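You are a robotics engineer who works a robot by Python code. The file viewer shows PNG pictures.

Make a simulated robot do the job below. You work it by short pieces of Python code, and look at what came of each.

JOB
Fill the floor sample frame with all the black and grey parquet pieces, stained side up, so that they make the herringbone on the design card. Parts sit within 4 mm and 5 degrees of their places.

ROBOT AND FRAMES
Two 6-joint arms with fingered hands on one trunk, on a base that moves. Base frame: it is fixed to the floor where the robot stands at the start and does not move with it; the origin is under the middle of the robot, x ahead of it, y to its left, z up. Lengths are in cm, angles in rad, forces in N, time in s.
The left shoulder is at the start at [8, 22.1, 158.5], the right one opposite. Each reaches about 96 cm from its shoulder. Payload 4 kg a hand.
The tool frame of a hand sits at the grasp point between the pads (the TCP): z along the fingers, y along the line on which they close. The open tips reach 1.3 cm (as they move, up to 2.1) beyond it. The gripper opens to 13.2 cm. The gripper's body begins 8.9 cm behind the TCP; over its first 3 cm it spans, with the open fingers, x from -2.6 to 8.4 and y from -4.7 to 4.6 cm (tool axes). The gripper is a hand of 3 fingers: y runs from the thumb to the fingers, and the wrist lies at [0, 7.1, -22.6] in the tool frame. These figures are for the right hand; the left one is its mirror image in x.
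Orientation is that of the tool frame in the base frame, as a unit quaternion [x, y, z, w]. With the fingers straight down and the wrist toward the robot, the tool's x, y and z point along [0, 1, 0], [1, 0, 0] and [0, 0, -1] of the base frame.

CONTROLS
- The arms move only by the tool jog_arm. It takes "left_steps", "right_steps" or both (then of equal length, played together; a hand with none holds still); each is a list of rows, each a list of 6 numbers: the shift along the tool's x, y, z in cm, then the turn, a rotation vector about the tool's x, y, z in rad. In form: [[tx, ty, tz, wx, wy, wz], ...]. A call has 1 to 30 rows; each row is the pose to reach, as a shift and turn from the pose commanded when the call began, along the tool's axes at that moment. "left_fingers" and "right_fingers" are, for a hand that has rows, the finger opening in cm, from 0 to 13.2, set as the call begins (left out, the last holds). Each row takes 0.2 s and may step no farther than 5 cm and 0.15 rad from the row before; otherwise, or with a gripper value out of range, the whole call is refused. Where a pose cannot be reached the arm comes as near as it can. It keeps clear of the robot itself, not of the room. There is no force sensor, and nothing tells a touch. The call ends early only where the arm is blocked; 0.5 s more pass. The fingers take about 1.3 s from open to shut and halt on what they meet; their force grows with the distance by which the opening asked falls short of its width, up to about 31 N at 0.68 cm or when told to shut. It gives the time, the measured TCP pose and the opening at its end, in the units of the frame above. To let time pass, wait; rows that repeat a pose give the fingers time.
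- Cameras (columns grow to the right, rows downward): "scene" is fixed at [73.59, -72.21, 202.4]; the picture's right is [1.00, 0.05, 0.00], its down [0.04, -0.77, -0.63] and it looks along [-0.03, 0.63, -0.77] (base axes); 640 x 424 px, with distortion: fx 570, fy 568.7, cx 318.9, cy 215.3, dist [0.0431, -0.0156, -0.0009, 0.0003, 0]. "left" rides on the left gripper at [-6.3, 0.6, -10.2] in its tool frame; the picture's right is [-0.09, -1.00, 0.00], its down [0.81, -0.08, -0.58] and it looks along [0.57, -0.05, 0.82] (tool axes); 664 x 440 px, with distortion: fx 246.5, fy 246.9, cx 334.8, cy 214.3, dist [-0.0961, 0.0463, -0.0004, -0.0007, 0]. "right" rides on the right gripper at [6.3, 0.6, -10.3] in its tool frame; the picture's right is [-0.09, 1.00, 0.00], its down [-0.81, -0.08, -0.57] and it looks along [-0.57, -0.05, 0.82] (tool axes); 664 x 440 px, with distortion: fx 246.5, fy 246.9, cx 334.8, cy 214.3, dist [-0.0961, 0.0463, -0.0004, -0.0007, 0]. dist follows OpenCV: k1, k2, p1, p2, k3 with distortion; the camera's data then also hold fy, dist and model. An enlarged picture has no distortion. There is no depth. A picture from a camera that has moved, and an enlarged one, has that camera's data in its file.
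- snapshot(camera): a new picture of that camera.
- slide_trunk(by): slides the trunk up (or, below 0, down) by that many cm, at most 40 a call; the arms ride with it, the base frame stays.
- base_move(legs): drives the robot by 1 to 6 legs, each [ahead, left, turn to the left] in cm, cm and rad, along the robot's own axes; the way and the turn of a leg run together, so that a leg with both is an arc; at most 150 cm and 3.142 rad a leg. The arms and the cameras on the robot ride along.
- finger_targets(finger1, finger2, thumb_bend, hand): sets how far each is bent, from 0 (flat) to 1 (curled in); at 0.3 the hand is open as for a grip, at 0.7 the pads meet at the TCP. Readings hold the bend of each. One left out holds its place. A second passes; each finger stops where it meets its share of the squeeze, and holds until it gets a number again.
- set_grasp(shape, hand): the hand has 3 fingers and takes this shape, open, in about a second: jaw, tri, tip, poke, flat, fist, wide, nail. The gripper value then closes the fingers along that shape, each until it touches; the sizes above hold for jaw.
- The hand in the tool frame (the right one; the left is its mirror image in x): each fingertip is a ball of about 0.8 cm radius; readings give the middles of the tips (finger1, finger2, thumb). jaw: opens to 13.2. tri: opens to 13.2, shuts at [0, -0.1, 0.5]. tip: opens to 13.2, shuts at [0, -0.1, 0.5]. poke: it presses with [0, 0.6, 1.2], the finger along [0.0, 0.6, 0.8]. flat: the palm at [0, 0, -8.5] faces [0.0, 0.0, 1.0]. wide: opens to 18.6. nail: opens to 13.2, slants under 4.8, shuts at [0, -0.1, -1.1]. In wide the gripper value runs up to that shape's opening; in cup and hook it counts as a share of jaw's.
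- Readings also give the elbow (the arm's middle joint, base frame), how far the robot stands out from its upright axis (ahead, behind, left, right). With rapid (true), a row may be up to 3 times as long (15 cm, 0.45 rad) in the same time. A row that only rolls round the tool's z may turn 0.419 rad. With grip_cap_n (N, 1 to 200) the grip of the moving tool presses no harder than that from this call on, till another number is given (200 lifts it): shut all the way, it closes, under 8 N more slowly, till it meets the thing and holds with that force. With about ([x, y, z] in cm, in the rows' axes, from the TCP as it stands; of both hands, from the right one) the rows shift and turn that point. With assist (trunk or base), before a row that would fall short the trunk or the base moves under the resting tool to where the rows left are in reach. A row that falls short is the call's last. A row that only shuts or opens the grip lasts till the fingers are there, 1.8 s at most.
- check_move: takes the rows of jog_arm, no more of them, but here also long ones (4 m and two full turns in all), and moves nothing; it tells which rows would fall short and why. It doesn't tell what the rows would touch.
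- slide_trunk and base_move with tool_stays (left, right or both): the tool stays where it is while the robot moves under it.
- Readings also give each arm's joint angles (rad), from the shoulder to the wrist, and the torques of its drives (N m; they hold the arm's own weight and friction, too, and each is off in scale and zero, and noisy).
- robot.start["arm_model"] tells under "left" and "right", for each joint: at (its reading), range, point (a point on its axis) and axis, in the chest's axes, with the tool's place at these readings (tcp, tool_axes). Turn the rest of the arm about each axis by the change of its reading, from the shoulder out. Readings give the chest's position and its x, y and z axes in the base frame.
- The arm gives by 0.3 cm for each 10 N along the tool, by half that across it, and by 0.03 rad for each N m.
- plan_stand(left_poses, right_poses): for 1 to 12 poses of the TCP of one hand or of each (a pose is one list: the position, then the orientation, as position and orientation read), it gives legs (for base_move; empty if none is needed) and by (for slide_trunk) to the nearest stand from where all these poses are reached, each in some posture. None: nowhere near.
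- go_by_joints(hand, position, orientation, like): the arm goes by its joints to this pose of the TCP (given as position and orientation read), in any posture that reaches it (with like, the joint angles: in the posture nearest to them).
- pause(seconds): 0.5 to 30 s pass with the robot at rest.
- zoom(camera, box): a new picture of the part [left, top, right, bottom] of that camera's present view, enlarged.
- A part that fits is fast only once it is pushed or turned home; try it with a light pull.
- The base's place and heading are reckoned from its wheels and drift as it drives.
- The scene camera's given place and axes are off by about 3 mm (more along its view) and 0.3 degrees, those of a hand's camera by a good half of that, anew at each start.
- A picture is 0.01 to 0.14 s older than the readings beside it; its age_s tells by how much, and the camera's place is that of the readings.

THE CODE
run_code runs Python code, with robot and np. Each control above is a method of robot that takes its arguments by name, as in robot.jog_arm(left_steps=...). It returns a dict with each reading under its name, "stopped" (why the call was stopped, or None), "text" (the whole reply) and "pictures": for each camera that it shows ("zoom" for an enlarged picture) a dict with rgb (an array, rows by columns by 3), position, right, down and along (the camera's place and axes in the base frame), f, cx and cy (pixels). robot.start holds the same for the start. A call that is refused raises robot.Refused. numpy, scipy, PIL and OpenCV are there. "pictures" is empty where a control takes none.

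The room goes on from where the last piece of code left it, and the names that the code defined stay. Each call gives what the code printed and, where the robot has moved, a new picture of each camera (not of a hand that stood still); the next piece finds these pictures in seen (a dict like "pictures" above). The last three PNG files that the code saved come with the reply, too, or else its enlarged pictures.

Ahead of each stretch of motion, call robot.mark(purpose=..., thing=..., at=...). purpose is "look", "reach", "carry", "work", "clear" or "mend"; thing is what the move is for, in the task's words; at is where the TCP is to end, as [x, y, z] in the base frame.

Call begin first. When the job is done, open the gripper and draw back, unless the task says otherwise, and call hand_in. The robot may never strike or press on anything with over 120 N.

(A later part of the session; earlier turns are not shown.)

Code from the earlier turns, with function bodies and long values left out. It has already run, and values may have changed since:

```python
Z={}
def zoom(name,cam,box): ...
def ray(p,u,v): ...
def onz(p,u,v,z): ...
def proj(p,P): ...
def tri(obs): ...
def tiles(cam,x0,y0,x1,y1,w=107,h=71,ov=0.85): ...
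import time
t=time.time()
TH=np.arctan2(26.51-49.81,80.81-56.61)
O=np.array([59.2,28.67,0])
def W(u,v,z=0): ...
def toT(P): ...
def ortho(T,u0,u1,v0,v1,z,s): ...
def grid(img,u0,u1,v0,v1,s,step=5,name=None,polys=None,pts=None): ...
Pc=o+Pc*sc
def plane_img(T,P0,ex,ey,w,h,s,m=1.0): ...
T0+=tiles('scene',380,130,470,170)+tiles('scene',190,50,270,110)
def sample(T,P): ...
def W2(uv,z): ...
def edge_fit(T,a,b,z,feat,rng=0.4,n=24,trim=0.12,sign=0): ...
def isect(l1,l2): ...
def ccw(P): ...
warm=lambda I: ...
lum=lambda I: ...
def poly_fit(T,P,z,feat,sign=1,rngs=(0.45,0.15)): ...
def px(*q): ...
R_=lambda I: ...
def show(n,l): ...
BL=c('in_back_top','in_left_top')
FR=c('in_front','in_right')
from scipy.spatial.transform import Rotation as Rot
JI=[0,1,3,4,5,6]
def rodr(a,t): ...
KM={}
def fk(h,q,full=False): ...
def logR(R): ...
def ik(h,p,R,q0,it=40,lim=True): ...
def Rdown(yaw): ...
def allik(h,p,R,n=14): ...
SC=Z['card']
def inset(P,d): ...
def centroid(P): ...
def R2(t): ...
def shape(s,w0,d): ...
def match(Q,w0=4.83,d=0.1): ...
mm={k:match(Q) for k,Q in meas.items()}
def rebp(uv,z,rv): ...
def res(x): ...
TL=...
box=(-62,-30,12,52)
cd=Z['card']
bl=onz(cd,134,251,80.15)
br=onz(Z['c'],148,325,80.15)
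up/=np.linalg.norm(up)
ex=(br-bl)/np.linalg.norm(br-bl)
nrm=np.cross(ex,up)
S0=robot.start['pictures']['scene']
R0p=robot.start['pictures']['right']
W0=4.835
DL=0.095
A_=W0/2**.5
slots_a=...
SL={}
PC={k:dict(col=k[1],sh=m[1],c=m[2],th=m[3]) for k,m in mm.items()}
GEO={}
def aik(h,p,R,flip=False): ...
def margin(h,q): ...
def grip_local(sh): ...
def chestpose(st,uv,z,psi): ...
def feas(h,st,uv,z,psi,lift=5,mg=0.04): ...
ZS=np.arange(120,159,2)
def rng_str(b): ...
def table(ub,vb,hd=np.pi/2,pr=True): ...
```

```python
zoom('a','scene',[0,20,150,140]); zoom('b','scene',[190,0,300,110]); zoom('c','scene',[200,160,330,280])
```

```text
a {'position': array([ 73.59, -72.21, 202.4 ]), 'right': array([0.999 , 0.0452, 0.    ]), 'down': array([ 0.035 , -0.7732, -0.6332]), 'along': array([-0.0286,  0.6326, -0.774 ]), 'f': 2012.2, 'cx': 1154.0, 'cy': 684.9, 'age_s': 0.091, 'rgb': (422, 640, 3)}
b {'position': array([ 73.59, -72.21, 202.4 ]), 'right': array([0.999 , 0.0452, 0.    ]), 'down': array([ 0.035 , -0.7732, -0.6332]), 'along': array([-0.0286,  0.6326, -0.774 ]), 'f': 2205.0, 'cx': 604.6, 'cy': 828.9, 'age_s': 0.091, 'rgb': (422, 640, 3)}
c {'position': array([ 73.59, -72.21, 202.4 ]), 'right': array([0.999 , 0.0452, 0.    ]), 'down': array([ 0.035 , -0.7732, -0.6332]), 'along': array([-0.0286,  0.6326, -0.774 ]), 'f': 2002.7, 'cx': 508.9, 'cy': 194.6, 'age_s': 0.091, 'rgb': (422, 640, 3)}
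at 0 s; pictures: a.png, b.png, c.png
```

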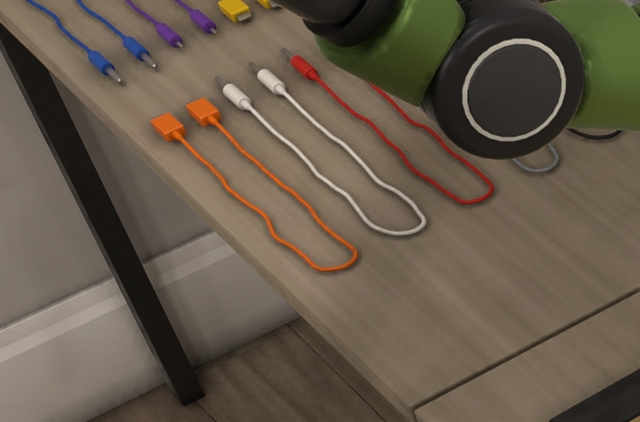

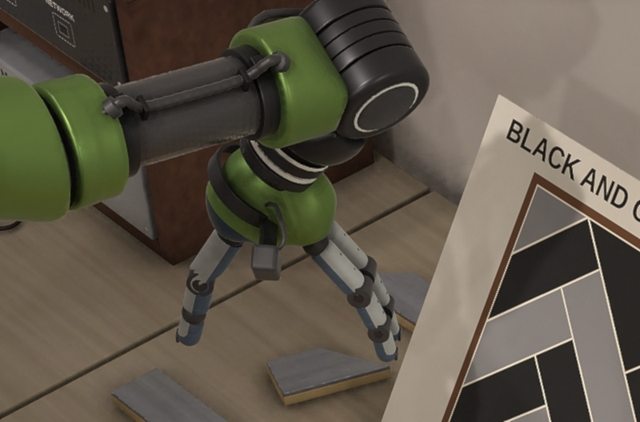

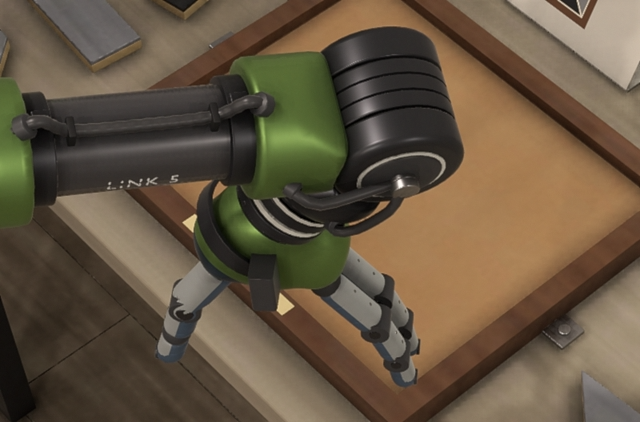

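```python
UB=np.arange(-24,25,4);VB=np.array([-27,-31,-35,-39,-43,-47]);ZC=np.arange(124,159,2)
def aik_vec(h,uv,z,psi,hd=np.pi/2):
    g=GEO[h];ub,vb,zc=np.meshgrid(UB,VB,ZC,indexing='ij')
    du=uv[0]-ub;dv=uv[1]-vb;c,s=np.cos(hd),np.sin(hd)
    R=Rdown(psi-hd);w=np.stack([c*du+s*dv,-s*du+c*dv,z-zc],-1)+R@g['wt']-g['sh']
    az=np.arctan2(w[...,1],w[...,0]);r=np.hypot(w[...,0],w[...,1]);D=np.hypot(r,w[...,2])
    l1=np.hypot(g['up'][0],g['up'][2]);l2=np.hypot(g['fo'][0],g['fo'][2]);a1=np.arctan2(g['up'][0],-g['up'][2]);a2=np.arctan2(g['fo'][0],-g['fo'][2])
    cc=(D*D-l1*l1-l2*l2)/(2*l1*l2);e=np.arccos(np.clip(cc,-1,1));t1=np.arctan2(r,-w[...,2])-np.arctan2(l2*np.sin(e),l1+l2*np.cos(e))
    q2=t1-a1;q3=t1+e-a2-q2
    Rf=Rot.from_euler('ZY',np.c_[az.ravel(),-(q2+q3).ravel()]).as_matrix();M=np.swapaxes(Rf,1,2)@R@g['R0'].T
    b=np.arccos(np.clip(M[:,2,2],-1,1));a=np.arctan2(M[:,1,2],M[:,0,2]);c6=np.arctan2(M[:,2,1],-M[:,2,0])
    q=np.c_[az.ravel()*g['s'],q2.ravel(),q3.ravel(),a*g['s'],-b,c6*g['s']].reshape(az.shape+(6,))
    rg=KM[h]['rng'];mg=np.minimum(q-rg[:,0],rg[:,1]-q);mg[...,2]=np.minimum(mg[...,2],q[...,2]-0.36);mg[...,5]-=0.08;mg[...,0]-=0.3
    ok=(mg.min(-1)>0.04)&(r>16)&(b>0.35)&(q2>-0.45)
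    return ok,q
def fset(h,uv,z,psi,lift):
    a,q=aik_vec(h,uv,z,psi);b,_=aik_vec(h,uv,z+lift,psi);return a&b,q[...,5]
FP={};FS={}
for pk,p in PC.items():
    g,wd=grip_local(p['sh'])
    for h in ('left','right'):
        for fl in (0,1): FP[pk,h,fl]=fset(h,p['c']+R2(p['th'])@g,80.1,p['th']+np.pi/2+fl*np.pi,5)
for sk,s in SL.items():
    g,wd=grip_local(s['sh'])
    for h in ('left','right'):
        for fl in (0,1): FS[sk,h,fl]=fset(h,s['c']+R2(s['th'])@g,81.6,s['th']+np.pi/2+fl*np.pi,3.5)
forced={'Rb_tri':1,'Lb_big':1,'Lb_tri':0,'Rg_tri':0,'Rg_big':0,'Rb_trap':0,'Lg_trap':1}
def opts(pk,sk):
    o=[]
    for h in (('left',) if pk[0]=='L' else ('right',)):
        for fl in (0,1):
            if forced.get(pk,fl)!=fl: continue
            for f2 in ((0,1) if PC[pk]['sh']=='rect' else (fl,)):
                if FP[pk,h,fl][0].any() and FS[sk,h,f2][0].any(): o.append((h,fl,f2))
    return o
BD=np.hypot((UB[:,None,None,None]-UB[None,None,:,None]),(VB[None,:,None,None]-VB[None,None,None,:])).reshape(len(UB)*len(VB),-1)
BCo=np.where(BD>0,3+0.04*BD,0);TD=np.abs(ZC[:,None]-ZC[None,:]);TCo=np.where(TD>0,1.2+0.04*TD,0)
def relax(c):
    c=(c[:,None,:]+TCo[None]).min(2); return (c[None,:,:]+BCo[:,:,None]).min(1)
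NS=(len(UB)*len(VB),len(ZC))
def opcost(F): return np.where(F[0],0,1e3).reshape(NS)
def j7(F): return np.median(F[1][F[0]])
ORDER=[1,2,3,4,5,6,7,8,9,10,11,12,13,14,15,16,17,18,19,21,20]
def solve(asg,order=ORDER):
    c=np.zeros(NS);hist=[]
    for sk in order:
        pk=asg[sk];rc=relax(c);best=np.full(NS,1e6);H=[]
        for (h,fl,f2) in opts(pk,sk):
            a=rc+opcost(FP[pk,h,fl])+0.3*abs(j7(FP[pk,h,fl])-j7(FS[sk,h,f2]));b=relax(a)+opcost(FS[sk,h,f2]);H.append(((h,fl,f2),a,b));best=np.minimum(best,b)
        hist.append((c,H));c=best
    return c.min(),c,hist
groups={}
for sk,s in SL.items(): groups.setdefault((s['col'],s['sh']),[[],[]])[0].append(sk)
for pk,p in PC.items(): groups[(p['col'],p['sh'])][1].append(pk)
asg={sk:pk for g in groups.values() for sk,pk in zip(*g)}
t=time.time();cur=solve(asg)[0];print(cur,time.time()-t)
imp=True
while imp and time.time()-t<40:
    imp=False
    for g in groups.values():
        for i in g[0]:
            for j in g[0]:
                if i<j:
                    a2=dict(asg);a2[i],a2[j]=asg[j],asg[i];v=solve(a2)[0]
                    if v<cur-1e-6: cur=v;asg=a2;imp=True
print(cur)
def back(asg,order=ORDER):
    v,c,hist=solve(asg,order);s=np.unravel_index(c.argmin(),NS);out=[]
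    nm=lambda s:(int(UB[s[0]//len(VB)]),int(VB[s[0]%len(VB)]),int(ZC[s[1]]))
    for sk,(cp,H) in zip(order[::-1],hist[::-1]):
        o,a,b=min(H,key=lambda x:x[2][s]);tr=lambda s:BCo[s[0]][:,None]+TCo[s[1]][None,:]
        sp=np.unravel_index((a+tr(s)).argmin(),NS);out.append((sk,asg[sk],o,nm(sp),nm(s)))
        s=np.unravel_index((cp+tr(sp)).argmin(),NS)
    return out[::-1]
for r_ in back(asg): print(r_)
```

```text
Traceback (most recent call last):
  File "code17", line 23, in <module>
    for fl in (0,1): FP[pk,h,fl]=fset(h,p['c']+R2(p['th'])@g,80.1,p['th']+np.pi/2+fl*np.pi,5)
                                 ~~~~^^^^^^^^^^^^^^^^^^^^^^^^^^^^^^^^^^^^^^^^^^^^^^^^^^^^^^^^
  File "code17", line 18, in fset
    a,q=aik_vec(h,uv,z,psi);b,_=aik_vec(h,uv,z+lift,psi);return a&b,q[...,5]
        ~~~~~~~^^^^^^^^^^^^
  File "code17", line 15, in aik_vec
    ok=(mg.min(-1)>0.04)&(r>16)&(b>0.35)&(q2>-0.45)
       ~~~~~~~~~~~~~~~~~~~~~~~~^^~~~~~~~
ValueError: operands could not be broadcast together with shapes (13,6,18) (1404,)
at 0 s; pictures: none, as the robot has not moved
```

```python
def aik_vec(h,uv,z,psi,hd=np.pi/2):
    g=GEO[h];ub,vb,zc=np.meshgrid(UB,VB,ZC,indexing='ij')
    du=uv[0]-ub;dv=uv[1]-vb;c,s=np.cos(hd),np.sin(hd)
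    R=Rdown(psi-hd);w=np.stack([c*du+s*dv,-s*du+c*dv,z-zc],-1)+R@g['wt']-g['sh']
    az=np.arctan2(w[...,1],w[...,0]);r=np.hypot(w[...,0],w[...,1]);D=np.hypot(r,w[...,2])
    l1=np.hypot(g['up'][0],g['up'][2]);l2=np.hypot(g['fo'][0],g['fo'][2]);a1=np.arctan2(g['up'][0],-g['up'][2]);a2=np.arctan2(g['fo'][0],-g['fo'][2])
    cc=(D*D-l1*l1-l2*l2)/(2*l1*l2);e=np.arccos(np.clip(cc,-1,1));t1=np.arctan2(r,-w[...,2])-np.arctan2(l2*np.sin(e),l1+l2*np.cos(e))
    q2=t1-a1;q3=t1+e-a2-q2
    Rf=Rot.from_euler('ZY',np.c_[az.ravel(),-(q2+q3).ravel()]).as_matrix();M=np.swapaxes(Rf,1,2)@R@g['R0'].T
    b=np.arccos(np.clip(M[:,2,2],-1,1));a=np.arctan2(M[:,1,2],M[:,0,2]);c6=np.arctan2(M[:,2,1],-M[:,2,0])
    q=np.c_[az.ravel()*g['s'],q2.ravel(),q3.ravel(),a*g['s'],-b,c6*g['s']].reshape(az.shape+(6,))
    rg=KM[h]['rng'];mg=np.minimum(q-rg[:,0],rg[:,1]-q);mg[...,2]=np.minimum(mg[...,2],q[...,2]-0.36);mg[...,5]-=0.08;mg[...,0]-=0.3
    ok=(mg.min(-1)>0.04)&(r>16)&(q[...,4]<-0.35)&(q2>-0.45)
    return ok,q
FP={};FS={}
for pk,p in PC.items():
    g,wd=grip_local(p['sh'])
    for h in ('left','right'):
        for fl in (0,1): FP[pk,h,fl]=fset(h,p['c']+R2(p['th'])@g,80.1,p['th']+np.pi/2+fl*np.pi,5)
for sk,s in SL.items():
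    g,wd=grip_local(s['sh'])
    for h in ('left','right'):
        for fl in (0,1): FS[sk,h,fl]=fset(h,s['c']+R2(s['th'])@g,81.6,s['th']+np.pi/2+fl*np.pi,3.5)
forced={'Rb_tri':1,'Lb_big':1,'Lb_tri':0,'Rg_tri':0,'Rg_big':0,'Rb_trap':0,'Lg_trap':1}
def opts(pk,sk):
    o=[]
    for h in (('left',) if pk[0]=='L' else ('right',)):
        for fl in (0,1):
            if forced.get(pk,fl)!=fl: continue
            for f2 in ((0,1) if PC[pk]['sh']=='rect' else (fl,)):
                if FP[pk,h,fl][0].any() and FS[sk,h,f2][0].any(): o.append((h,fl,f2))
    return o
BD=np.hypot((UB[:,None,None,None]-UB[None,None,:,None]),(VB[None,:,None,None]-VB[None,None,None,:])).reshape(len(UB)*len(VB),-1)
BCo=np.where(BD>0,3+0.04*BD,0);TD=np.abs(ZC[:,None]-ZC[None,:]);TCo=np.where(TD>0,1.2+0.04*TD,0)
def relax(c):
    c=(c[:,None,:]+TCo[None]).min(2); return (c[None,:,:]+BCo[:,:,None]).min(1)
NS=(len(UB)*len(VB),len(ZC))
def opcost(F): return np.where(F[0],0,1e3).reshape(NS)
def j7(F): return np.median(F[1][F[0]])
ORDER=[1,2,3,4,5,6,7,8,9,10,11,12,13,14,15,16,17,18,19,21,20]
def solve(asg,order=ORDER):
    c=np.zeros(NS);hist=[]
    for sk in order:
        pk=asg[sk];rc=relax(c);best=np.full(NS,1e6);H=[]
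        for (h,fl,f2) in opts(pk,sk):
            a=rc+opcost(FP[pk,h,fl])+0.3*abs(j7(FP[pk,h,fl])-j7(FS[sk,h,f2]));b=relax(a)+opcost(FS[sk,h,f2]);H.append(((h,fl,f2),a,b));best=np.minimum(best,b)
        hist.append((c,H));c=best
    return c.min(),c,hist
groups={}
for sk,s in SL.items(): groups.setdefault((s['col'],s['sh']),[[],[]])[0].append(sk)
for pk,p in PC.items(): groups[(p['col'],p['sh'])][1].append(pk)
def search(order=ORDER,tmax=25):
    asg={sk:pk for g in groups.values() for sk,pk in zip(*g)}
    t=time.time();cur=solve(asg,order)[0];imp=True
    while imp and time.time()-t<tmax:
        imp=False
        for g in groups.values():
            for i in g[0]:
                for j in g[0]:
                    if i<j:
                        a2=dict(asg);a2[i],a2[j]=asg[j],asg[i];v=solve(a2,order)[0]
                        if v<cur-1e-6: cur=v;asg=a2;imp=True
    return cur,asg
def back(asg,order=ORDER):
    v,c,hist=solve(asg,order);s=np.unravel_index(c.argmin(),NS);out=[]
    nm=lambda s:(int(UB[s[0]//len(VB)]),int(VB[s[0]%len(VB)]),int(ZC[s[1]]))
    for sk,(cp,H) in zip(order[::-1],hist[::-1]):
        o,a,b=min(H,key=lambda x:x[2][s]);tr=lambda s:BCo[s[0]][:,None]+TCo[s[1]][None,:]
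        sp=np.unravel_index((a+tr(s)).argmin(),NS);out.append((sk,asg[sk],o,nm(sp),nm(s)))
        s=np.unravel_index((cp+tr(sp)).argmin(),NS)
    return out[::-1]
cur,asg=search();print(cur)
for r_ in back(asg): print(r_)
```

```text
26.198123658235403
(1, 'Rg_big', ('right', 0, 0), (-12, -27, 154), (-12, -27, 156))
(2, 'Lb_trap2', ('left', 0, 0), (-12, -27, 156), (-12, -27, 154))
(3, 'Lg_trap', ('left', 1, 1), (-12, -27, 154), (-12, -27, 154))
(4, 'Lb_trap1', ('left', 0, 0), (-12, -27, 154), (-12, -27, 154))
(5, 'Lg_st2', ('left', 0, 0), (-12, -27, 154), (-12, -27, 154))
(6, 'Lb_tri', ('left', 0, 0), (-12, -27, 154), (-12, -27, 154))
(7, 'Rg_trap', ('right', 0, 0), (-12, -27, 154), (-12, -27, 154))
(8, 'Rb_rect3', ('right', 1, 1), (-12, -27, 154), (-12, -27, 154))
(9, 'Lg_rect1', ('left', 1, 0), (-12, -27, 154), (-12, -27, 156))
(10, 'Rb_trap', ('right', 0, 0), (-12, -27, 156), (-12, -27, 156))
(11, 'Rg_tri', ('right', 0, 0), (-12, -27, 156), (-12, -27, 156))
(12, 'Rg_st3', ('right', 1, 1), (-12, -27, 156), (-12, -27, 156))
(13, 'Rb_rect2', ('right', 1, 0), (-12, -27, 156), (12, -31, 156))
(14, 'Lg_rect2', ('left', 1, 1), (12, -31, 156), (12, -31, 156))
(15, 'Rb_rect1', ('right', 0, 1), (12, -31, 156), (12, -31, 156))
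(16, 'Lg_st1', ('left', 0, 0), (12, -31, 156), (12, -31, 156))
(17, 'Rb_tri', ('right', 1, 1), (12, -31, 132), (12, -31, 132))
(18, 'Rg_st1', ('right', 0, 0), (12, -31, 132), (12, -31, 140))
(19, 'Rb_st', ('right', 0, 0), (12, -31, 140), (12, -31, 140))
(21, 'Lb_big', ('left', 1, 1), (-4, -27, 140), (-4, -27, 156))
(20, 'Rg_st2', ('right', 0, 0), (-4, -27, 156), (-4, -27, 156))
at 0 s; pictures: none, as the robot has not moved
```

```python
open('vis.py','w').write('''
import numpy as np, cv2
from scipy import ndimage as ndi
from scipy.optimize import least_squares
from scipy.spatial.transform import Rotation as Rot
def rv2R(v): return cv2.Rodrigues(np.asarray(v,float))[0]
def Rz(t): return np.array([[np.cos(t),-np.sin(t),0],[np.sin(t),np.cos(t),0],[0,0,1.]])
def pix(im,x):
    x,y=x[...,0],x[...,1]
    if im.get('dist') is not None:
        k1,k2,p1,p2,k3=im['dist'];r2=x*x+y*y;s=1+k1*r2+k2*r2*r2+k3*r2**3
        x,y=x*s+2*p1*x*y+p2*(r2+2*x*x), y*s+p1*(r2+2*y*y)+2*p2*x*y
    return im['f']*x+im['cx'],im.get('fy',im['f'])*y+im['cy']
def pick_img(imgs,x,mg=8):
    best=np.zeros(len(x));idx=-np.ones(len(x),int)
    for i,im in enumerate(imgs):
        u,v=pix(im,x);h,w=im['rgb'].shape[:2];m=np.minimum(np.minimum(u,w-1-u),np.minimum(v,h-1-v))
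        sc=np.where((m>mg)&((x*x).sum(1)<4),im['f']*(1+np.minimum(m,60)/150.),0);k=sc>best;best[k]=sc[k];idx[k]=i
    return idx
def samp(im,x):
    u,v=pix(im,x)
    if 'fl' not in im: im['fl']=im['rgb'].astype(np.float32)
    return np.stack([ndi.map_coordinates(im['fl'][...,c],[v,u],order=1,mode='nearest') for c in range(3)],-1)
def inpoly(P,q,mg=0):
    t=np.roll(P,-1,0)-P;t=t/np.linalg.norm(t,axis=1)[:,None];n=np.c_[t[:,1],-t[:,0]]
    return (q@n.T-(P*n).sum(1)).max(-1)<mg
def blocked(C,X,o,mg=0.1):
    c=o['R'].T@(C-o['t']);x=(X-o['t'])@o['R'];b=np.zeros(len(X),bool)
    for z in np.linspace(0.02,o['h'],5):
        s=(z-x[:,2])/(c[2]-x[:,2]+1e-9);q=x[:,:2]+s[:,None]*(c[:2]-x[:,:2])
        b|=(s>-0.002)&(s<1)&inpoly(o['poly'],q,mg)
    return b
def sph_blocked(C,X,S):
    if S is None or len(S)==0: return np.zeros(len(X),bool)
    d=X-C;L=np.linalg.norm(d,axis=1);d=d/L[:,None];e=S[:,:3]-C;s=np.clip(d@e.T,0,L[:,None])
    return (((e*e).sum(1)[None]-2*s*(d@e.T)+s*s)<S[:,3]**2).any(1)
FEAT={'b':np.array([.6,.4,0.]),'g':np.array([1.,0,-1.]),'f':np.array([.5,.5,0.])}
def search(imgs,Rc,C,X,Tn,Nout,kind,pol,rng):
    Xc=(X-C)@Rc;x=Xc[:,:2]/Xc[:,2:];D=Xc[:,2]
    def dirn(V):
        Y=(X+0.01*V-C)@Rc;return (Y[:,:2]/Y[:,2:]-x)/0.01
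    tt=dirn(Tn);tt/=np.linalg.norm(tt,axis=1)[:,None];m=np.c_[tt[:,1],-tt[:,0]];g=(dirn(Nout)*m).sum(1);m*=np.sign(g)[:,None];g=np.abs(g)
    idx=pick_img(imgs,x);idx[D<1]=-1;off=np.zeros(len(X));st=np.zeros(len(X));fe=np.zeros(len(X))
    Wf=np.array([FEAT[k] for k in kind])
    for i,im in enumerate(imgs):
        k=np.where(idx==i)[0]
        if not len(k): continue
        f=im['f'];rp=np.maximum(rng*g[k]*f,2.5);n=int(min(rp.max(),60)*2)+10;dd=np.arange(-n,n+1)*0.5
        al=np.array([-3,-1.5,0,1.5,3])
        xs=x[k][:,None,None,:]+(al[None,:,None,None]*tt[k][:,None,None,:]+dd[None,None,:,None]*m[k][:,None,None,:])/f
        I=samp(im,xs).mean(1);F=(I*Wf[k][:,None,:]).sum(-1)
        G=ndi.gaussian_filter1d(F,1.8,axis=1,order=1,mode='nearest')*2
        G=np.where(pol[k][:,None]==0,np.abs(G),G*pol[k][:,None])
        Gw=G*(np.abs(dd)[None]<=rp[:,None])*np.exp(-0.35*(dd[None]/rp[:,None])**2)
        j=np.clip(Gw.argmax(1),1,2*n-1);r=np.arange(len(k));a,b,c=G[r,j-1],G[r,j],G[r,j+1]
        sub=np.clip(0.5*(a-c)/(a-2*b+c-1e-9),-1,1)
        off[k]=(dd[j]+0.5*sub)/f;st[k]=np.where(np.abs(dd[j])<rp-0.6,b,0);fe[k]=f
    return x+off[:,None]*m,m,st,fe,g
''')
import importlib,sys; sys.path.insert(0,'.'); import vis; importlib.reload(vis)
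from vis import rv2R,Rz
G_=dict(zs=1.22,zw=0.9,ch=0.08,zt=80.0,zf=81.0,zr=82.3,hx=17.09,hy=13.68,rim=2.0,db=0.1,dg=0.085)
def mkobj(p,z):
    return dict(poly=shape(p['sh'],W0,0.09),R=Rz(p['th']),t=np.r_[p['c'],z],h=1.3,col=p['col'],sh=p['sh'])
def rim_objs():
    hx,hy,r=G_['hx'],G_['hy'],G_['rim'];o=[]
    for x0,x1,y0,y1 in ((-hx-r,hx+r,-hy-r,-hy),(hx,hx+r,-hy-r,hy+r),(-hx-r,hx+r,hy,hy+r),(-hx-r,-hx,-hy-r,hy+r)):
        o.append(dict(poly=np.array([(x0,y0),(x1,y0),(x1,y1),(x0,y1)]),R=np.eye(3),t=np.array([0,0,G_['zt']]),h=G_['zr']-G_['zt']))
    return o
def card_blocked(C,X):
    n=np.array([0,np.cos(np.radians(30)),-np.sin(np.radians(30))]);p0=np.array([0,21,80.1])
    s=((p0-X)@n)/((C-X)@n);q=X+s[:,None]*(C-X)
    return (s>0)&(s<1)&(q[:,0]>-36.5)&(q[:,0]<7.2)&(q[:,2]<107.5)
def model_pts(objs,C,step=0.5,frame=True,bottom=False,names=None):
    rows=[]   # name,local point,tangent,normal,kind,pol,type
    for nm,o in objs.items():
        if names is not None and nm not in names: continue
        c=o['R'].T@(C-o['t']);P=o['poly']
        for i in range(len(P)):
            a,b=P[i],P[(i+1)%len(P)];L=np.linalg.norm(b-a);t=(b-a)/L;n=np.array([t[1],-t[0]]);d=(c[:2]-a)@n
            for s in np.linspace(0.5,L-0.5,max(3,int(L/step))):
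                q=a+s*t
                if d>0:
                    rows.append((nm,np.r_[q,G_['zw']],np.r_[t,0],np.r_[n,0],o['col'],1,'near'))
                    if bottom and d>0.35*c[2]: rows.append((nm,np.r_[q,0],np.r_[t,0],np.r_[n,0],'g',-1,'bot'))
                elif -d<c[2]-1.3: rows.append((nm,np.r_[q,G_['zs']],np.r_[t,0],np.r_[n,0],o['col'],1,'far'))
                else: rows.append((nm,np.r_[q-G_['ch']*n,G_['zs']+G_['ch']],np.r_[t,0],np.r_[n,0],o['col'],1,'far'))
    if frame:
        for ex,ty in ((0,'in'),(G_['rim'],'out')):
            hx,hy=G_['hx']+ex,G_['hy']+ex;P=np.array([(-hx,-hy),(hx,-hy),(hx,hy),(-hx,hy)])
            for i in range(4):
                a,b=P[i],P[(i+1)%4];L=np.linalg.norm(b-a);t=(b-a)/L;n=np.array([t[1],-t[0]])*(1 if ex else -1);d=(C[:2]-a)@n
                for s in np.linspace(0.6,L-0.6,int(L/step/1.3)):
                    q=a+s*t
                    if i==0 and abs(q[0])<7 and False: continue
                    rows.append(('frame',np.r_[q,G_['zr']],np.r_[t,0],np.r_[n,0],'f',1 if d<0 else 0,ty+('_s' if d<0 else '_c')))
                    if bottom and d>0.3*(C[2]-82): rows.append(('frame',np.r_[q,G_['zt'] if ex else G_['zf']],np.r_[t,0],np.r_[n,0],'f',1,ty+'_b'))
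    M=dict(nm=np.array([r[0] for r in rows]),x=np.array([r[1] for r in rows]),t=np.array([r[2] for r in rows]),n=np.array([r[3] for r in rows]),kind=np.array([r[4] for r in rows]),pol=np.array([r[5] for r in rows]),ty=np.array([r[6] for r in rows]))
    return M
def world(M,objs):
    X,Tn,N=M['x'].copy(),M['t'].copy(),M['n'].copy()
    for nm in set(M['nm'])-{'frame'}:
        k=M['nm']==nm;o=objs[nm];X[k]=X[k]@o['R'].T+o['t'];Tn[k]=Tn[k]@o['R'].T;N[k]=N[k]@o['R'].T
    return X,Tn,N
def sub(M,k): return {a:b[k] for a,b in M.items()}
def observe(imgs,Rc,C,objs,S,rng,minst=2.0,maxd=1e9,**kw):
    M=model_pts(objs,C,**kw);X,Tn,N=world(M,objs)
    ok=~vis.sph_blocked(C,X,S)&~card_blocked(C,X)&(np.linalg.norm(X-C,axis=1)<maxd)&(((X-C)@Rc[:,2])>2)
    for nm,o in objs.items():
        k=ok&(M['nm']!=nm)
        if k.any(): ok[k]&=~(vis.blocked(C,X[k],o,0.15+rng*0.5)|vis.blocked(C,X[k]+0.3*N[k]-[0,0,0.3],o,0.0))
    k=ok&(M['nm']!='frame')
    for o in rim_objs():
        if k.any(): ok[k]&=~(vis.blocked(C,X[k],o,0.15+rng*0.5)|vis.blocked(C,X[k]+0.3*N[k]-[0,0,0.3],o,0.0))
    M=sub(M,ok);X,Tn,N=X[ok],Tn[ok],N[ok]
    if not len(X): return None
    xm,m,st,fe,g=vis.search(imgs,Rc,C,X,Tn,N,M['kind'],M['pol'],rng)
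    M.update(xm=xm,m=m,st=st,fe=fe,g=g);return sub(M,st>minst)
def resid(M,objs,Rc,C):
    X=world(M,objs)[0];Xc=(X-C)@Rc;return ((M['xm']-Xc[:,:2]/Xc[:,2:])*M['m']).sum(1)/M['g']   # cm, + = outward
# arm spheres
def hand_sph(h,tips=None,pad=0):
    sx=1 if h=='right' else -1
    S=[(0,0,-11.3,4.7),(6.3*sx,0.6,-10.8,2.3),(3.5*sx,0.3,-12,2.5),(0,3.3,-17.3,4.4),(0,7.1,-22.6,6.3)]
    tips=np.array(tips if tips is not None else [[1.2,4,1.3],[-1.2,4,1.3],[0,-4,1.3]],float)
    for t in tips:
        sg=np.sign(t[1]);b=np.array([t[0],3.0*sg,-8.5]);L=np.linalg.norm(t-b);bul=np.sqrt(max(10.4**2-L*L,0))*0.45
        for s in np.linspace(0,1,11):
            q=t+(b-t)*s+np.array([0,sg*bul*np.sin(np.pi*s),0]);S.append((*q,0.85 if s<0.1 else 1.35))
    S=np.array(S);S[:,3]+=pad;return S
def arm_sph(h,q,Rch,tch,tips=None):
    p,R,pts,axs=fk(h,q,True);S=hand_sph(h,tips);S[:,:3]=S[:,:3]@R.T+p
    ex=[np.r_[pts[1]+(pts[2]-pts[1])*s,7] for s in np.linspace(0,1,7)]+[np.r_[pts[2]+(pts[4]-pts[2])*s,5.5] for s in np.linspace(0.15,0.85,6)]
    S=np.r_[S,ex];S[:,:3]=S[:,:3]@Rch.T+tch;return S
# base<->T
TB=dict(R=Rz(TH),t=O.copy())     # X_B = R X_T + t
def b2t(p): return (np.asarray(p)-TB['t'])@TB['R']
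def camT(p):
    Rc=np.c_[p['right'],p['down'],p['along']];u_,_,vt=np.linalg.svd(Rc);return TB['R'].T@(u_@vt),b2t(p['position'])
def robot_sph(rd,skip=None):
    Rch=TB['R'].T@np.array(rd['chest axes']).T;tch=b2t(rd['chest position'])
    return np.vstack([arm_sph(h,np.array(rd[h+'_joint angles'])[JI],Rch,tch,rd[h+'_fingertips']) for h in KM if h!=skip])
OB={k:mkobj(p,80.0) for k,p in PC.items()}
for o in OB.values(): o['t'][:2]+=0
Rs,Cs=camT(SC)
# shift the origin to the frame's centre as seen
cen=rebp(np.array([BL,FR]),82.3,np.zeros(3)).mean(0);print(cen)
dR=Rz(np.radians(0.22))
for o in OB.values(): o['t']=dR@(o['t']-np.r_[cen,0]);o['R']=dR@o['R']
Cs=dR@(Cs-np.r_[cen,0]);Rs=dR@Rs;TB=dict(R=TB['R']@dR.T,t=TB['t']+TB['R']@np.r_[cen,0])
Sr=robot_sph(robot.start);Sr[:,3]+=0.7
Mo=observe(T0,Rs,Cs,OB,Sr,0.4,bottom=True);e=resid(Mo,OB,Rs,Cs)
for ty in set(Mo['ty']): k=Mo['ty']==ty;print(ty,k.sum(),np.round(np.percentile(e[k],[10,50,90]),3),np.median(Mo['st'][k]))
print({n:int((Mo['nm']==n).sum()) for n in OB})
```

```text
[-0.02253568  0.06915813]
out_b 69 [-0.043 -0.033 -0.015] 13.568128303024613
in_s 42 [0.015 0.026 0.039] 10.701143383222558
in_c 39 [0.02  0.039 0.042] 11.865468368819382
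out_c 66 [-0.071 -0.054 -0.041] 9.514232790156203
far 491 [0.049 0.138 0.207] 14.394864473167436
out_s 73 [-0.075 -0.07  -0.028] 15.450050374124215
in_b 30 [0.049 0.061 0.064] 15.964075254334944
near 496 [-0.244 -0.145 -0.006] 16.823085054432497
bot 383 [-0.226 -0.146 -0.099] 7.270598963855555
{'Lg_rect1': 111, 'Lg_rect2': 41, 'Lb_trap1': 77, 'Lb_trap2': 97, 'Lb_tri': 40, 'Lg_st2': 64, 'Rb_trap': 97, 'Rg_trap': 101, 'Rb_st': 72, 'Rg_st1': 68, 'Rb_rect1': 102, 'Rg_st2': 68, 'Rg_big': 70, 'Rb_rect2': 102, 'Rg_st3': 68, 'Rb_rect3': 102, 'Rg_tri': 40, 'Lg_trap': 6, 'Lb_big': 0, 'Rb_tri': 44, 'Lg_st1': 0}
at 0 s; pictures: none, as the robot has not moved
```

```python
import copy
def fit(views,objs,free2=(),free6=(),cam_free=True,cam_sig=(1.0,0.02),obj_sig=(1.0,0.2),extra=None,fs=0.015):
    """views: list of dict(M,Rc,C). all views share one camera correction if 'share' is set"""
    free2=[n for n in free2];free6=list(free6);nv=len(views) if cam_free else 0
    ne=0 if extra is None else extra[0]
    def unpack(x):
        ob=dict(objs);i=0;cams=[]
        for v in views:
            if cam_free: cams.append((rv2R(x[i+3:i+6])@v['Rc'],v['C']+x[i:i+3]));i+=6
            else: cams.append((v['Rc'],v['C']))
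        for n in free2:
            o=dict(ob[n]);o['t']=o['t']+np.r_[x[i:i+2],0];o['R']=Rz(x[i+2])@o['R'];ob[n]=o;i+=3
        for n in free6:
            o=dict(ob[n]);o['t']=o['t']+x[i:i+3];o['R']=rv2R(x[i+3:i+6])@o['R'];ob[n]=o;i+=6
        return cams,ob,x[i:]
    sig=np.r_[np.tile(np.repeat(cam_sig,3) if len(cam_sig)==2 else cam_sig,nv),np.tile([obj_sig[0]]*2+[obj_sig[1]],len(free2)),np.tile(np.repeat(obj_sig,3),len(free6)),np.ones(ne)]
    def f(x):
        cams,ob,xe=unpack(x);out=[]
        for v,(Rc,C) in zip(views,cams):
            M=v['M'] if extra is None else extra[1](v['M'],xe)
            out.append(resid(M,ob,Rc,C)*v['w'])
        return np.concatenate(out)
    for v in views:
        M=v['M'];v['w']=1/np.sqrt(0.008**2+(0.35/(M['fe']*M['g']))**2)
    x=np.zeros(len(sig))
    for it in range(8):
        r=f(x)
        if it<4: J=np.stack([(f(x+1e-4*np.eye(len(x))[j])-r)/1e-4 for j in range(len(x))],1)
        sc=max(1.5,1.2*np.median(np.abs(r))*1.48);w=1/(1+(r/sc)**2) if it else np.ones(len(r))/(1+(r/(3*sc))**2)
        H=J.T@(J*w[:,None])/9+np.diag(1/sig**2);dx=-np.linalg.solve(H,J.T@(w*r)/9+x/sig**2);x=x+dx
    cams,ob,xe=unpack(x);r=f(x)
    return cams,ob,xe,np.sqrt(np.diag(np.linalg.inv(H))),r
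def prof(M,xe):
    M=dict(M);X=M['x'].copy();ty=M['ty'];pc=M['nm']!='frame'
    X[ty=='near',2]+=xe[0];X[ty=='far',2]+=xe[1]
    X+=M['n']*((pc&(M['kind']=='b'))*xe[2]+(pc&(M['kind']=='g')&(ty!='bot'))*xe[3]+(ty=='bot')*(xe[2]+xe[3])/2)[:,None]
    fr=~pc;top=fr&np.isin(ty,['in_s','in_c','out_s','out_c']);X[top,2]+=xe[4];X[ty=='in_b',2]+=xe[5]
    X[fr,0]+=np.sign(X[fr,0])*xe[6]*(np.abs(M['n'][fr,0])>.5);X[fr,1]+=np.sign(X[fr,1])*xe[7]*(np.abs(M['n'][fr,1])>.5)
    X[fr]+=M['n'][fr]*xe[8]
    M['x']=X;return M
vis_names=[n for n in OB if n not in ('Lg_trap','Lb_big','Lg_st1')]
for rng in (0.35,0.12):
    Mo=observe(T0,Rs,Cs,OB,Sr,rng,bottom=True,names=vis_names)
    cams,OB,xe,sd,r=fit([dict(M=Mo,Rc=Rs,C=Cs)],OB,free2=vis_names,cam_sig=(0.5,0.006),extra=(9,prof))
    Rs,Cs=cams[0];print(np.round(xe,3),np.round(sd[-9:],3),np.median(np.abs(r)),Cs)
e=resid(prof(Mo,xe),OB,Rs,Cs)
for ty in set(Mo['ty']): k=Mo['ty']==ty;print(ty,k.sum(),np.round(np.percentile(e[k],[10,50,90]),3))
```

```text
[ 0.024  0.044 -0.007  0.002  0.054  0.03  -0.022 -0.025 -0.012] [0.007 0.02  0.009 0.008 0.021 0.029 0.025 0.022 0.005] 0.17724620317484857 [ 80.50014794 -62.8373614  202.4733912 ]
[ 0.024  0.04  -0.004  0.005  0.056  0.03  -0.017 -0.014 -0.012] [0.007 0.02  0.009 0.008 0.021 0.03  0.025 0.022 0.005] 0.17345235990114422 [ 80.48926718 -62.94987697 202.51664679]
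out_b 68 [-0.009  0.     0.008]
in_s 43 [-0.009 -0.001  0.01 ]
in_c 38 [-0.005  0.     0.006]
out_c 66 [-0.007 -0.001  0.01 ]
far 485 [-0.007 -0.     0.009]
out_s 73 [-0.005  0.     0.005]
in_b 29 [-0.009  0.002  0.005]
near 496 [-0.008 -0.     0.006]
bot 384 [-0.007 -0.     0.007]
at 0 s; pictures: none, as the robot has not moved
```

```python
G_.update(zs=1.25,zw=0.924,zf=81.03,zr=82.35,hx=17.085,hy=13.675,rim=1.975)
for n,o in OB.items():
    PC[n]['c']=o['t'][:2].copy();PC[n]['th']=np.arctan2(o['R'][1,0],o['R'][0,0])
# re-anchor T->B on the scene camera
Rb=np.c_[SC['right'],SC['down'],SC['along']];dRc=Rb@Rs.T;print('scene cam tilt in T',np.degrees(Rot.from_matrix(Rz(-TH)@dRc).as_rotvec()),TB)
print('box corner',b2t(onz(Z['b'],172,262,80)),b2t(onz(Z['b'],372,160,80)))
print(robot.check_move(right_steps=[[0,0,0,0,0,0]]))
def opmargin(h,st,uv,z,psi,lift):
    out=9
    for dz in (0,lift):
        p,R=chestpose(st,uv,z+dz,psi);q=aik(h,p,R)
        if q is None: return -1
        w=p+R@GEO[h]['wt']-GEO[h]['sh']
        out=min(out,margin(h,q),(np.hypot(w[0],w[1])-14)/20,-q[4]-0.3,3.0-abs(q[5])-0.05,q[1]+0.5)
    return out
def opsfor(sk,pk,o):
    h,fl,f2=o;p=PC[pk];s=SL[sk];g,wd=grip_local(p['sh'])
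    return [(h,p['c']+R2(p['th'])@g,80.1,p['th']+np.pi/2+fl*np.pi,4),(h,s['c']+R2(s['th'])@g,81.6,s['th']+np.pi/2+f2*np.pi,3)]
plan=back(asg);ops=[o for r_ in plan[:12] for o in opsfor(*r_[:3])]
resl=[]
for ub in range(-20,-3,2):
  for vb in (-25,-27,-29):
    for hd in (80,90,100):
      for zc in (152,154,156):
        ms=[opmargin(o[0],(ub,vb,np.radians(hd),zc),*o[1:]) for o in ops];resl.append((round(min(ms),3),ub,vb,hd,zc,int(np.argmin(ms))))
print(sorted(resl)[::-1][:12])
for zc in (150,152,154,156,158): print(zc,np.round([opmargin(o[0],(-12,-27,np.pi/2,zc),*o[1:]) for o in ops],2))
```

```text
scene cam tilt in T [-0.16798375  0.07584903 -0.16913863] {'R': array([[ 0.71770682,  0.6963454 ,  0.        ],
       [-0.6963454 ,  0.71770682,  0.        ],
       [ 0.        ,  0.        ,  1.        ]]), 't': array([59.23173286, 28.7354502 ,  0.        ])}
box corner [-67.67629266  23.19360869  80.        ] [-67.54436237  46.55772325  80.        ]
{'stopped': None, 'text': 'every row is in reach\nright fingertips at the last pose, as now bent (base frame): [[64.0, 0.5, 98.2], [64.0, -1.9, 98.2], [49.1, -0.7, 98.3]]', 'every row is in reach': '', 'right fingertips at the last pose, as now bent (base frame)': [[64.0, 0.5, 98.2], [64.0, -1.9, 98.2], [49.1, -0.7, 98.3]], 'pictures': {}}
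[(np.float64(0.015), -12, -25, 90, 156, 12), (np.float64(0.012), -10, -25, 90, 156, 4), (np.float64(0.011), -10, -27, 90, 154, 17), (np.float64(0.003), -12, -27, 90, 154, 1), (np.float64(-0.003), -10, -25, 90, 154, 2), (np.float64(-0.021), -8, -25, 90, 154, 2), (np.float64(-0.022), -12, -25, 90, 154, 1), (np.float64(-0.036), -6, -25, 90, 154, 17), (np.float64(-0.037), -14, -25, 90, 154, 1), (np.float64(-0.042), -12, -29, 90, 152, 1), (np.float64(-0.05), -10, -27, 90, 152, 1), (np.float64(-0.053), -8, -27, 90, 154, 17)]
150 [ 0.54 -0.14 -0.07  0.27  0.13  0.29  0.11  0.14  0.11  0.08  0.14  0.17
  0.21  0.03  0.45  0.1   0.21  0.04  0.43  0.12 -0.03  0.2   0.02  0.17]
152 [ 0.41 -0.07 -0.02  0.31  0.15  0.3   0.16  0.15  0.17  0.13  0.15  0.21
  0.19  0.05  0.45  0.11  0.22  0.05  0.48  0.17  0.02  0.21  0.07  0.18]
154 [0.23 0.   0.04 0.36 0.07 0.32 0.21 0.17 0.23 0.18 0.17 0.26 0.06 0.06
 0.45 0.13 0.23 0.07 0.41 0.22 0.07 0.22 0.12 0.19]
156 [-1.    0.08  0.09  0.41 -1.    0.33  0.26  0.19  0.06  0.23  0.19  0.31
 -1.    0.08  0.45  0.15  0.25  0.09  0.22  0.27  0.12  0.24  0.17  0.21]
158 [-1.    0.01  0.14  0.46 -1.    0.35  0.31  0.21 -1.    0.28  0.21  0.36
 -1.    0.1   0.45  0.17  0.27  0.11 -1.    0.33  0.17  0.26  0.23  0.23]
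at 0 s; pictures: scene
```

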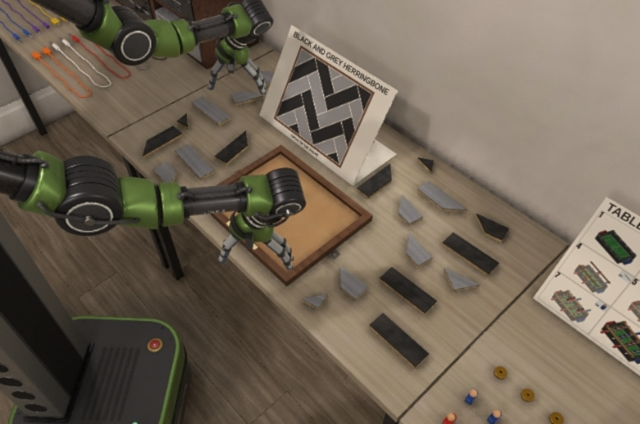

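```python
RD=dict(robot.start);LOG=[]
def measB(h,rd=None):
    rd=rd or RD;return np.array(rd[h+'_position'],float),Rot.from_quat(rd[h+'_orientation']).as_matrix()
def measT(h,rd=None):
    p,R=measB(h,rd);return b2t(p),TB['R'].T@R
def chestT(rd=None):
    rd=rd or RD;R=np.array(rd['chest axes']).T;u_,_,vt=np.linalg.svd(R);return TB['R'].T@(u_@vt),b2t(rd['chest position'])
CMD={h:(measB(h)[0],Rdown(0)) for h in KM}
def cmdT(h): return b2t(CMD[h][0]),TB['R'].T@CMD[h][1]
def yawof(R): return np.arctan2(R[1,1]+R[0,0]*(-1),R[0,1]+R[1,0])
def wrap(a): return (a+np.pi)%(2*np.pi)-np.pi
def qof(h,p,R,ch):
    # model chest is taken as upright
    hd=np.arctan2(ch[0][1,0],ch[0][0,0]);Rc=Rz(hd);return aik(h,Rc.T@(p-ch[1]),Rc.T@R)
def clearance(S):
    P=S[:,:3];r=S[:,3];out={}
    p0=np.array([0,21,80.1]);up=np.array([0,.5,.866]);d=P-p0
    q=np.c_[np.clip(P[:,0],-35.7,6.5),np.zeros((len(P),2))]+[0,21,80.1]+np.clip(d@up,0,30.4)[:,None]*up
    out['card']=(np.linalg.norm(P-q,axis=1)-r).min();out['wall']=(48-P[:,1]-r).min()
    for nm,lo,hi in (('box',(-130,22,80),(-67,48,125)),('card2',(62,18,80),(110,48,112))):
        out[nm]=(np.linalg.norm(P-np.clip(P,lo,hi),axis=1)-r).min()
    return out
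def sphT(h,p,R,ch,tips=None):
    q=qof(h,p,R,ch)
    if q is None: return None,None
    hd=np.arctan2(ch[0][1,0],ch[0][0,0]);return arm_sph(h,q,Rz(hd),ch[1],tips),q
def relief(h,p,R,ch,lim=-1.96):
    hd=np.arctan2(ch[0][1,0],ch[0][0,0]);sh=Rz(hd)@GEO[h]['sh']+ch[1];w=p+R@GEO[h]['wt']-sh;ax=np.array([w[1],-w[0],0]);ax/=np.linalg.norm(ax)
    for a in np.arange(0,0.8,0.02):
        q=qof(h,p,rv2R(ax*a)@R,ch)
        if q is not None and q[4]>=lim: return a,ax
    return 0,ax
def trap(n,k=3):
    v=np.minimum(np.minimum(np.arange(n)+.7,n-np.arange(n)-.3)/k,1);return np.cumsum(v)/v.sum()
def ease(n): return (1-np.cos(np.pi*np.arange(1,n+1)/n))/2
def path(h,p1,psi1,zt=None,lift=0,drop=0,ch=None,start=None,bulge=0,tips=None,nmin=0,vmax=4.3,wmax=0.13,ydel=0,lim=-1.96):
    """lift: rows of pure rise first; zt: cruise height; drop: rows of pure descent last"""
    ch=ch or chestT();p0,R0=start or cmdT(h);p1=np.array(p1,float);psi0=yawof(R0);res0=logR(R0@Rdown(psi0).T)
    hd=np.arctan2(ch[0][1,0],ch[0][0,0]);sh=Rz(hd)@GEO[h]['sh']+ch[1]
    azw=lambda p,psi:np.arctan2(*(p+Rdown(psi)@GEO[h]['wt']-sh)[[1,0]])
    a0,a1=wrap(azw(p0,psi0)-hd),wrap(azw(p1,psi1)-hd);dpsi=wrap(psi1-hd-a1)-wrap(psi0-hd-a0)+a1-a0
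    d=p1[:2]-p0[:2];L=np.linalg.norm(d);nr=np.array([-d[1],d[0]])/max(L,1e-6)
    if zt is None: zt=None
    n=max(int(np.ceil(max(np.hypot(L,3.2*abs(bulge))/vmax,abs(dpsi)/wmax,abs(p1[2]-p0[2])/3,np.linalg.norm(res0)/0.08)))+2,3,nmin-lift-drop)
    while True:
        s=np.r_[np.zeros(lift),trap(n,min(3,n/2.5)),np.ones(drop)];N=len(s)
        if zt is None: z=p0[2]+(p1[2]-p0[2])*ease(N)
        else:
            nu=min(lift+2,N//2);nd=min(drop+3,N-nu);z=np.r_[p0[2]+(zt-p0[2])*ease(nu),np.full(N-nu-nd,zt),zt+(p1[2]-zt)*ease(nd)]
        P=np.c_[p0[:2]+s[:,None]*d+(bulge*4*s*(1-s))[:,None]*nr,z];sy=s+ydel*s*(1-s)
        Rr=[Rdown(psi0+dpsi*k) for k in sy];rel=[relief(h,p,R,ch,lim) for p,R in zip(P,Rr)];al=np.array([a for a,_ in rel])
        env=np.array([(al-0.04*np.abs(np.arange(N)-i)).max() for i in range(N)]);env=np.minimum(env,al[-1]+0.07*np.arange(N)[::-1]);env=np.maximum(env,0)
        tv=np.array([e*ax for e,(_,ax) in zip(env,rel)]);a_,ax_=relief(h,p0,Rdown(psi0),ch,lim);k=np.clip(np.arange(1,N+1)/max(3,min(N,np.linalg.norm(res0-tv[0])/0.05)),0,1)[:,None]
        tv=tv*k+res0*(1-k);Rr=[rv2R(t)@R for t,R in zip(tv,Rr)]
        PP=np.r_[[p0],P];RR=[R0]+Rr
        if np.linalg.norm(np.diff(PP,axis=0),axis=1).max()<4.85 and max(np.linalg.norm(logR(RR[i].T@RR[i+1])) for i in range(N))<0.145: break
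        n+=1
        if n>70: raise Exception('no path')
    return list(zip(P,Rr))
def audit(h,poses,ch=None,tips=None,other=None):
    ch=ch or chestT();cl={};mg=9;Q=[];tilt=0
    for p,R in poses:
        S,q=sphT(h,p,R,ch,tips)
        if q is None: return dict(mg=-1,ok=False)
        Q.append(q);r=KM[h]['rng'];mg=min(mg,np.minimum(q-r[:,0],r[:,1]-q).min());tilt=max(tilt,np.arccos(min(1,-R[2,2])))
        c=clearance(S)
        if other is not None: c['arm']=(np.linalg.norm(S[:,None,:3]-other[None,:,:3],axis=2)-S[:,None,3]-other[None,:,3]).min()
        for k,v in c.items(): cl[k]=min(cl.get(k,99),v)
    Q=np.array(Q);out=dict(n=len(poses),mg=mg,dq=np.abs(np.diff(Q,axis=0)).max() if len(Q)>1 else 0,tilt=tilt,q3=Q[:,2].min(),q2=Q[:,1].min(),**cl)
    return {k:round(float(v),2) for k,v in out.items()}
def torows(h,poses):
    p0,R0=cmdT(h);rows=[];prev=np.zeros(3)
    for p,R in poses:
        v=Rot.from_matrix(R0.T@R).as_rotvec();a=np.linalg.norm(v)
        if a>1e-6:
            v2=v*(1-2*np.pi/a)
            if np.linalg.norm(v2-prev)<np.linalg.norm(v-prev): v=v2
        prev=v;rows.append([float(x) for x in np.r_[R0.T@(p-p0),v]])
    return rows
def upd(r):
    RD.update({k:v for k,v in r.items() if k not in('pictures',)});LOG.append(({k:v for k,v in RD.items() if k not in ('pictures','text')},copy.deepcopy(CMD)))
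    if r.get('stopped'): print('STOPPED',r['stopped'])
def rep(h):
    p,R=measT(h);pc,Rc=cmdT(h)
    print(h,'t',RD['t'],'T',np.round(p,2),'yaw %.1f'%np.degrees(yawof(R)),'err',np.round(p-pc,2),np.round(logR(R@Rc.T),4),'w',RD[h+'_grip_width'],RD[h+'_fingertips'],'zc',RD['chest position'][2])
def jog(poses,fingers={},cap=None,quiet=False):
    n=max(len(v) for v in poses.values());poses={h:list(v)+[v[-1]]*(n-len(v)) for h,v in poses.items()}
    parts=int(np.ceil(n/30));sz=int(np.ceil(n/parts))
    for i in range(0,n,sz):
        kw={h+'_steps':torows(h,v[i:i+sz]) for h,v in poses.items()}
        if i==0:
            kw.update({h+'_fingers':float(f) for h,f in fingers.items()})
            if cap: kw['grip_cap_n']=cap
        r=robot.jog_arm(**kw)
        for h,v in poses.items(): p,R=v[i:i+sz][-1];CMD[h]=(TB['R']@p+TB['t'],TB['R']@R)
        upd(r)
        if r.get('stopped') or 'short' in r['text']: print(r['text']);raise Exception('stopped')
    if not quiet:
        for h in poses: rep(h)
    return r
def mark(purpose,thing,p): robot.mark(purpose=purpose,thing=thing,at=[round(float(x),1) for x in TB['R']@np.array(p)+TB['t']])
def gp(pk,fl):
    o=OB[pk];g,wd=grip_local(o['sh']);th=np.arctan2(o['R'][1,0],o['R'][0,0]);return o['t'][:2]+R2(th)@g,wrap(th+np.pi/2+fl*np.pi)
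# first approach: poses wanted after the drive, mapped back to the present stand
ST1=(-12,-26.5,np.pi/2,155.3);ch0=chestT();hd0=np.arctan2(ch0[0][1,0],ch0[0][0,0]);print(ch0[1],np.degrees(hd0))
def pre(uv,z,psi):
    d=R2(hd0-ST1[2])@(np.array(uv)-ST1[:2]);return np.r_[ch0[1][:2]+d,z+ch0[1][2]-ST1[3]],psi+hd0-ST1[2]
uv,ps=gp('Rg_big',0);PR=path('right',*pre(uv,88.5,ps))
uv,ps=gp('Lb_trap2',0);PL=path('left',*pre(uv,88.5,ps),nmin=len(PR))
print(audit('right',PR),audit('left',PL),PR[-1],PL[-1])
print(robot.check_move(right_steps=torows('right',PR),left_steps=torows('left',PL))['text'])
```

```text
[-22.3882236  -61.41140862 158.54      ] 44.13438813096434
{'n': 25.0, 'mg': -0.01, 'dq': 0.17, 'tilt': 0.21, 'q3': 0.78, 'q2': 0.18, 'card': 45.42, 'wall': 61.12, 'box': 89.1, 'card2': 48.11} {'n': 25.0, 'mg': 0.04, 'dq': 0.17, 'tilt': 0.38, 'q3': 0.96, 'q2': -0.46, 'card': 12.91, 'wall': 26.66, 'box': 32.05, 'card2': 83.35} (array([ 49.93552493, -75.05714355,  91.74      ]), array([[ 0.85840615, -0.51297064,  0.        ],
       [-0.51297064, -0.85840615,  0.        ],
       [ 0.        ,  0.        , -1.        ]])) (array([-34.20444049, -23.90331772,  91.74      ]), array([[-0.70374805, -0.70977531, -0.03094643],
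       [-0.70897549,  0.69881666,  0.09491591],
       [-0.04574309,  0.08873715, -0.99500417]]))
right hand would fall short: row 1, 2, 3, 4, 5, 6, 7, 8 (row 1: joint 5 at its end (1 is at the shoulder); short by 0.5 cm and 0.052 rad; another posture of the arm reaches the last pose; with assist the robot looks for a place from which the rows are in reach)
left fingertips at the last pose, as now bent (base frame): [[19.0, 42.8, 92.1], [16.6, 42.7, 92.0], [18.1, 27.9, 90.8]]
right fingertips at the last pose, as now bent (base frame): [[35.7, -63.2, 91.3], [35.1, -60.9, 91.3], [49.8, -58.2, 91.4]]
at 0 s; pictures: scene
```

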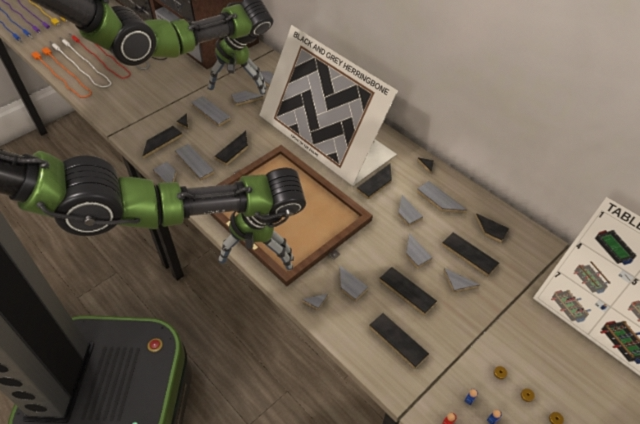

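```python
print([round(qof('right',p,R,ch0)[4],3) for p,R in PR[:12]])
for lim in (-1.96,-1.94,-1.92,-1.90):
    uv,ps=gp('Rg_big',0);p1,ps1=pre(uv,88.5,ps);P_=path('right',p1,ps1,lim=lim)
    print(lim,[round(qof('right',p,R,ch0)[4],3) for p,R in P_[:12]],robot.check_move(right_steps=torows('right',P_))['text'][:170])
# static probes
for dz in (0,-2,-4,-6,-8,-10):
    p=cmdT('right')[0]+[0,0,dz];R=cmdT('right')[1];print(dz,np.round(qof('right',p,R,ch0),3),robot.check_move(right_steps=torows('right',[(p,R)]))['text'][:130].replace('\n',' '))
```

```text
[np.float64(-2.012), np.float64(-2.021), np.float64(-2.011), np.float64(-1.99), np.float64(-1.959), np.float64(-1.958), np.float64(-1.957), np.float64(-1.951), np.float64(-1.942), np.float64(-1.929), np.float64(-1.903), np.float64(-1.863)]
-1.96 [np.float64(-2.012), np.float64(-2.021), np.float64(-2.011), np.float64(-1.99), np.float64(-1.959), np.float64(-1.958), np.float64(-1.957), np.float64(-1.951), np.float64(-1.942), np.float64(-1.929), np.float64(-1.903), np.float64(-1.863)] right hand would fall short: row 1, 2, 3, 4, 5, 6, 7, 8 (row 1: joint 5 at its end (1 is at the shoulder); short by 0.5 cm and 0.052 rad; another posture of the arm reach
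-1.94 [np.float64(-2.012), np.float64(-2.021), np.float64(-2.011), np.float64(-1.988), np.float64(-1.956), np.float64(-1.932), np.float64(-1.932), np.float64(-1.927), np.float64(-1.919), np.float64(-1.907), np.float64(-1.892), np.float64(-1.863)] right hand would fall short: row 1, 2, 3, 4, 5, 6 (row 1: joint 5 at its end (1 is at the shoulder); short by 0.5 cm and 0.052 rad; another posture of the arm reaches the
-1.92 [np.float64(-2.012), np.float64(-2.021), np.float64(-2.011), np.float64(-1.988), np.float64(-1.955), np.float64(-1.929), np.float64(-1.919), np.float64(-1.915), np.float64(-1.907), np.float64(-1.895), np.float64(-1.881), np.float64(-1.863)] right hand would fall short: row 1, 2, 3, 4, 5, 6 (row 1: joint 5 at its end (1 is at the shoulder); short by 0.5 cm and 0.052 rad; another posture of the arm reaches the
-1.9 [np.float64(-2.012), np.float64(-2.021), np.float64(-2.011), np.float64(-1.987), np.float64(-1.961), np.float64(-1.923), np.float64(-1.896), np.float64(-1.888), np.float64(-1.881), np.float64(-1.871), np.float64(-1.857), np.float64(-1.84)] right hand would fall short: row 1, 2, 3, 4, 5, 6, 7 (row 1: joint 5 at its end (1 is at the shoulder); short by 0.5 cm and 0.052 rad; another posture of the arm reaches 
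0 [-0.369  0.718  0.613  0.255 -1.987  0.392] every row is in reach right fingertips at the last pose, as now bent (base frame): [[64.0, 0.5, 98.2], [64.0, -1.9, 98.2], [49.1, 
-2 [-0.369  0.79   0.414  0.244 -1.863  0.358] every row is in reach right fingertips at the last pose, as now bent (base frame): [[64.0, 0.5, 96.2], [64.0, -1.9, 96.2], [49.1, 
Traceback (most recent call last):
  File "code23", line 8, in <module>
    p=cmdT('right')[0]+[0,0,dz];R=cmdT('right')[1];print(dz,np.round(qof('right',p,R,ch0),3),robot.check_move(right_steps=torows('right',[(p,R)]))['text'][:130].replace('\n',' '))
                                                            ~~~~~~~~^^^^^^^^^^^^^^^^^^^^^^^^
TypeError: unsupported operand type(s) for *: 'NoneType' and 'float'
at 0 s; pictures: scene
```

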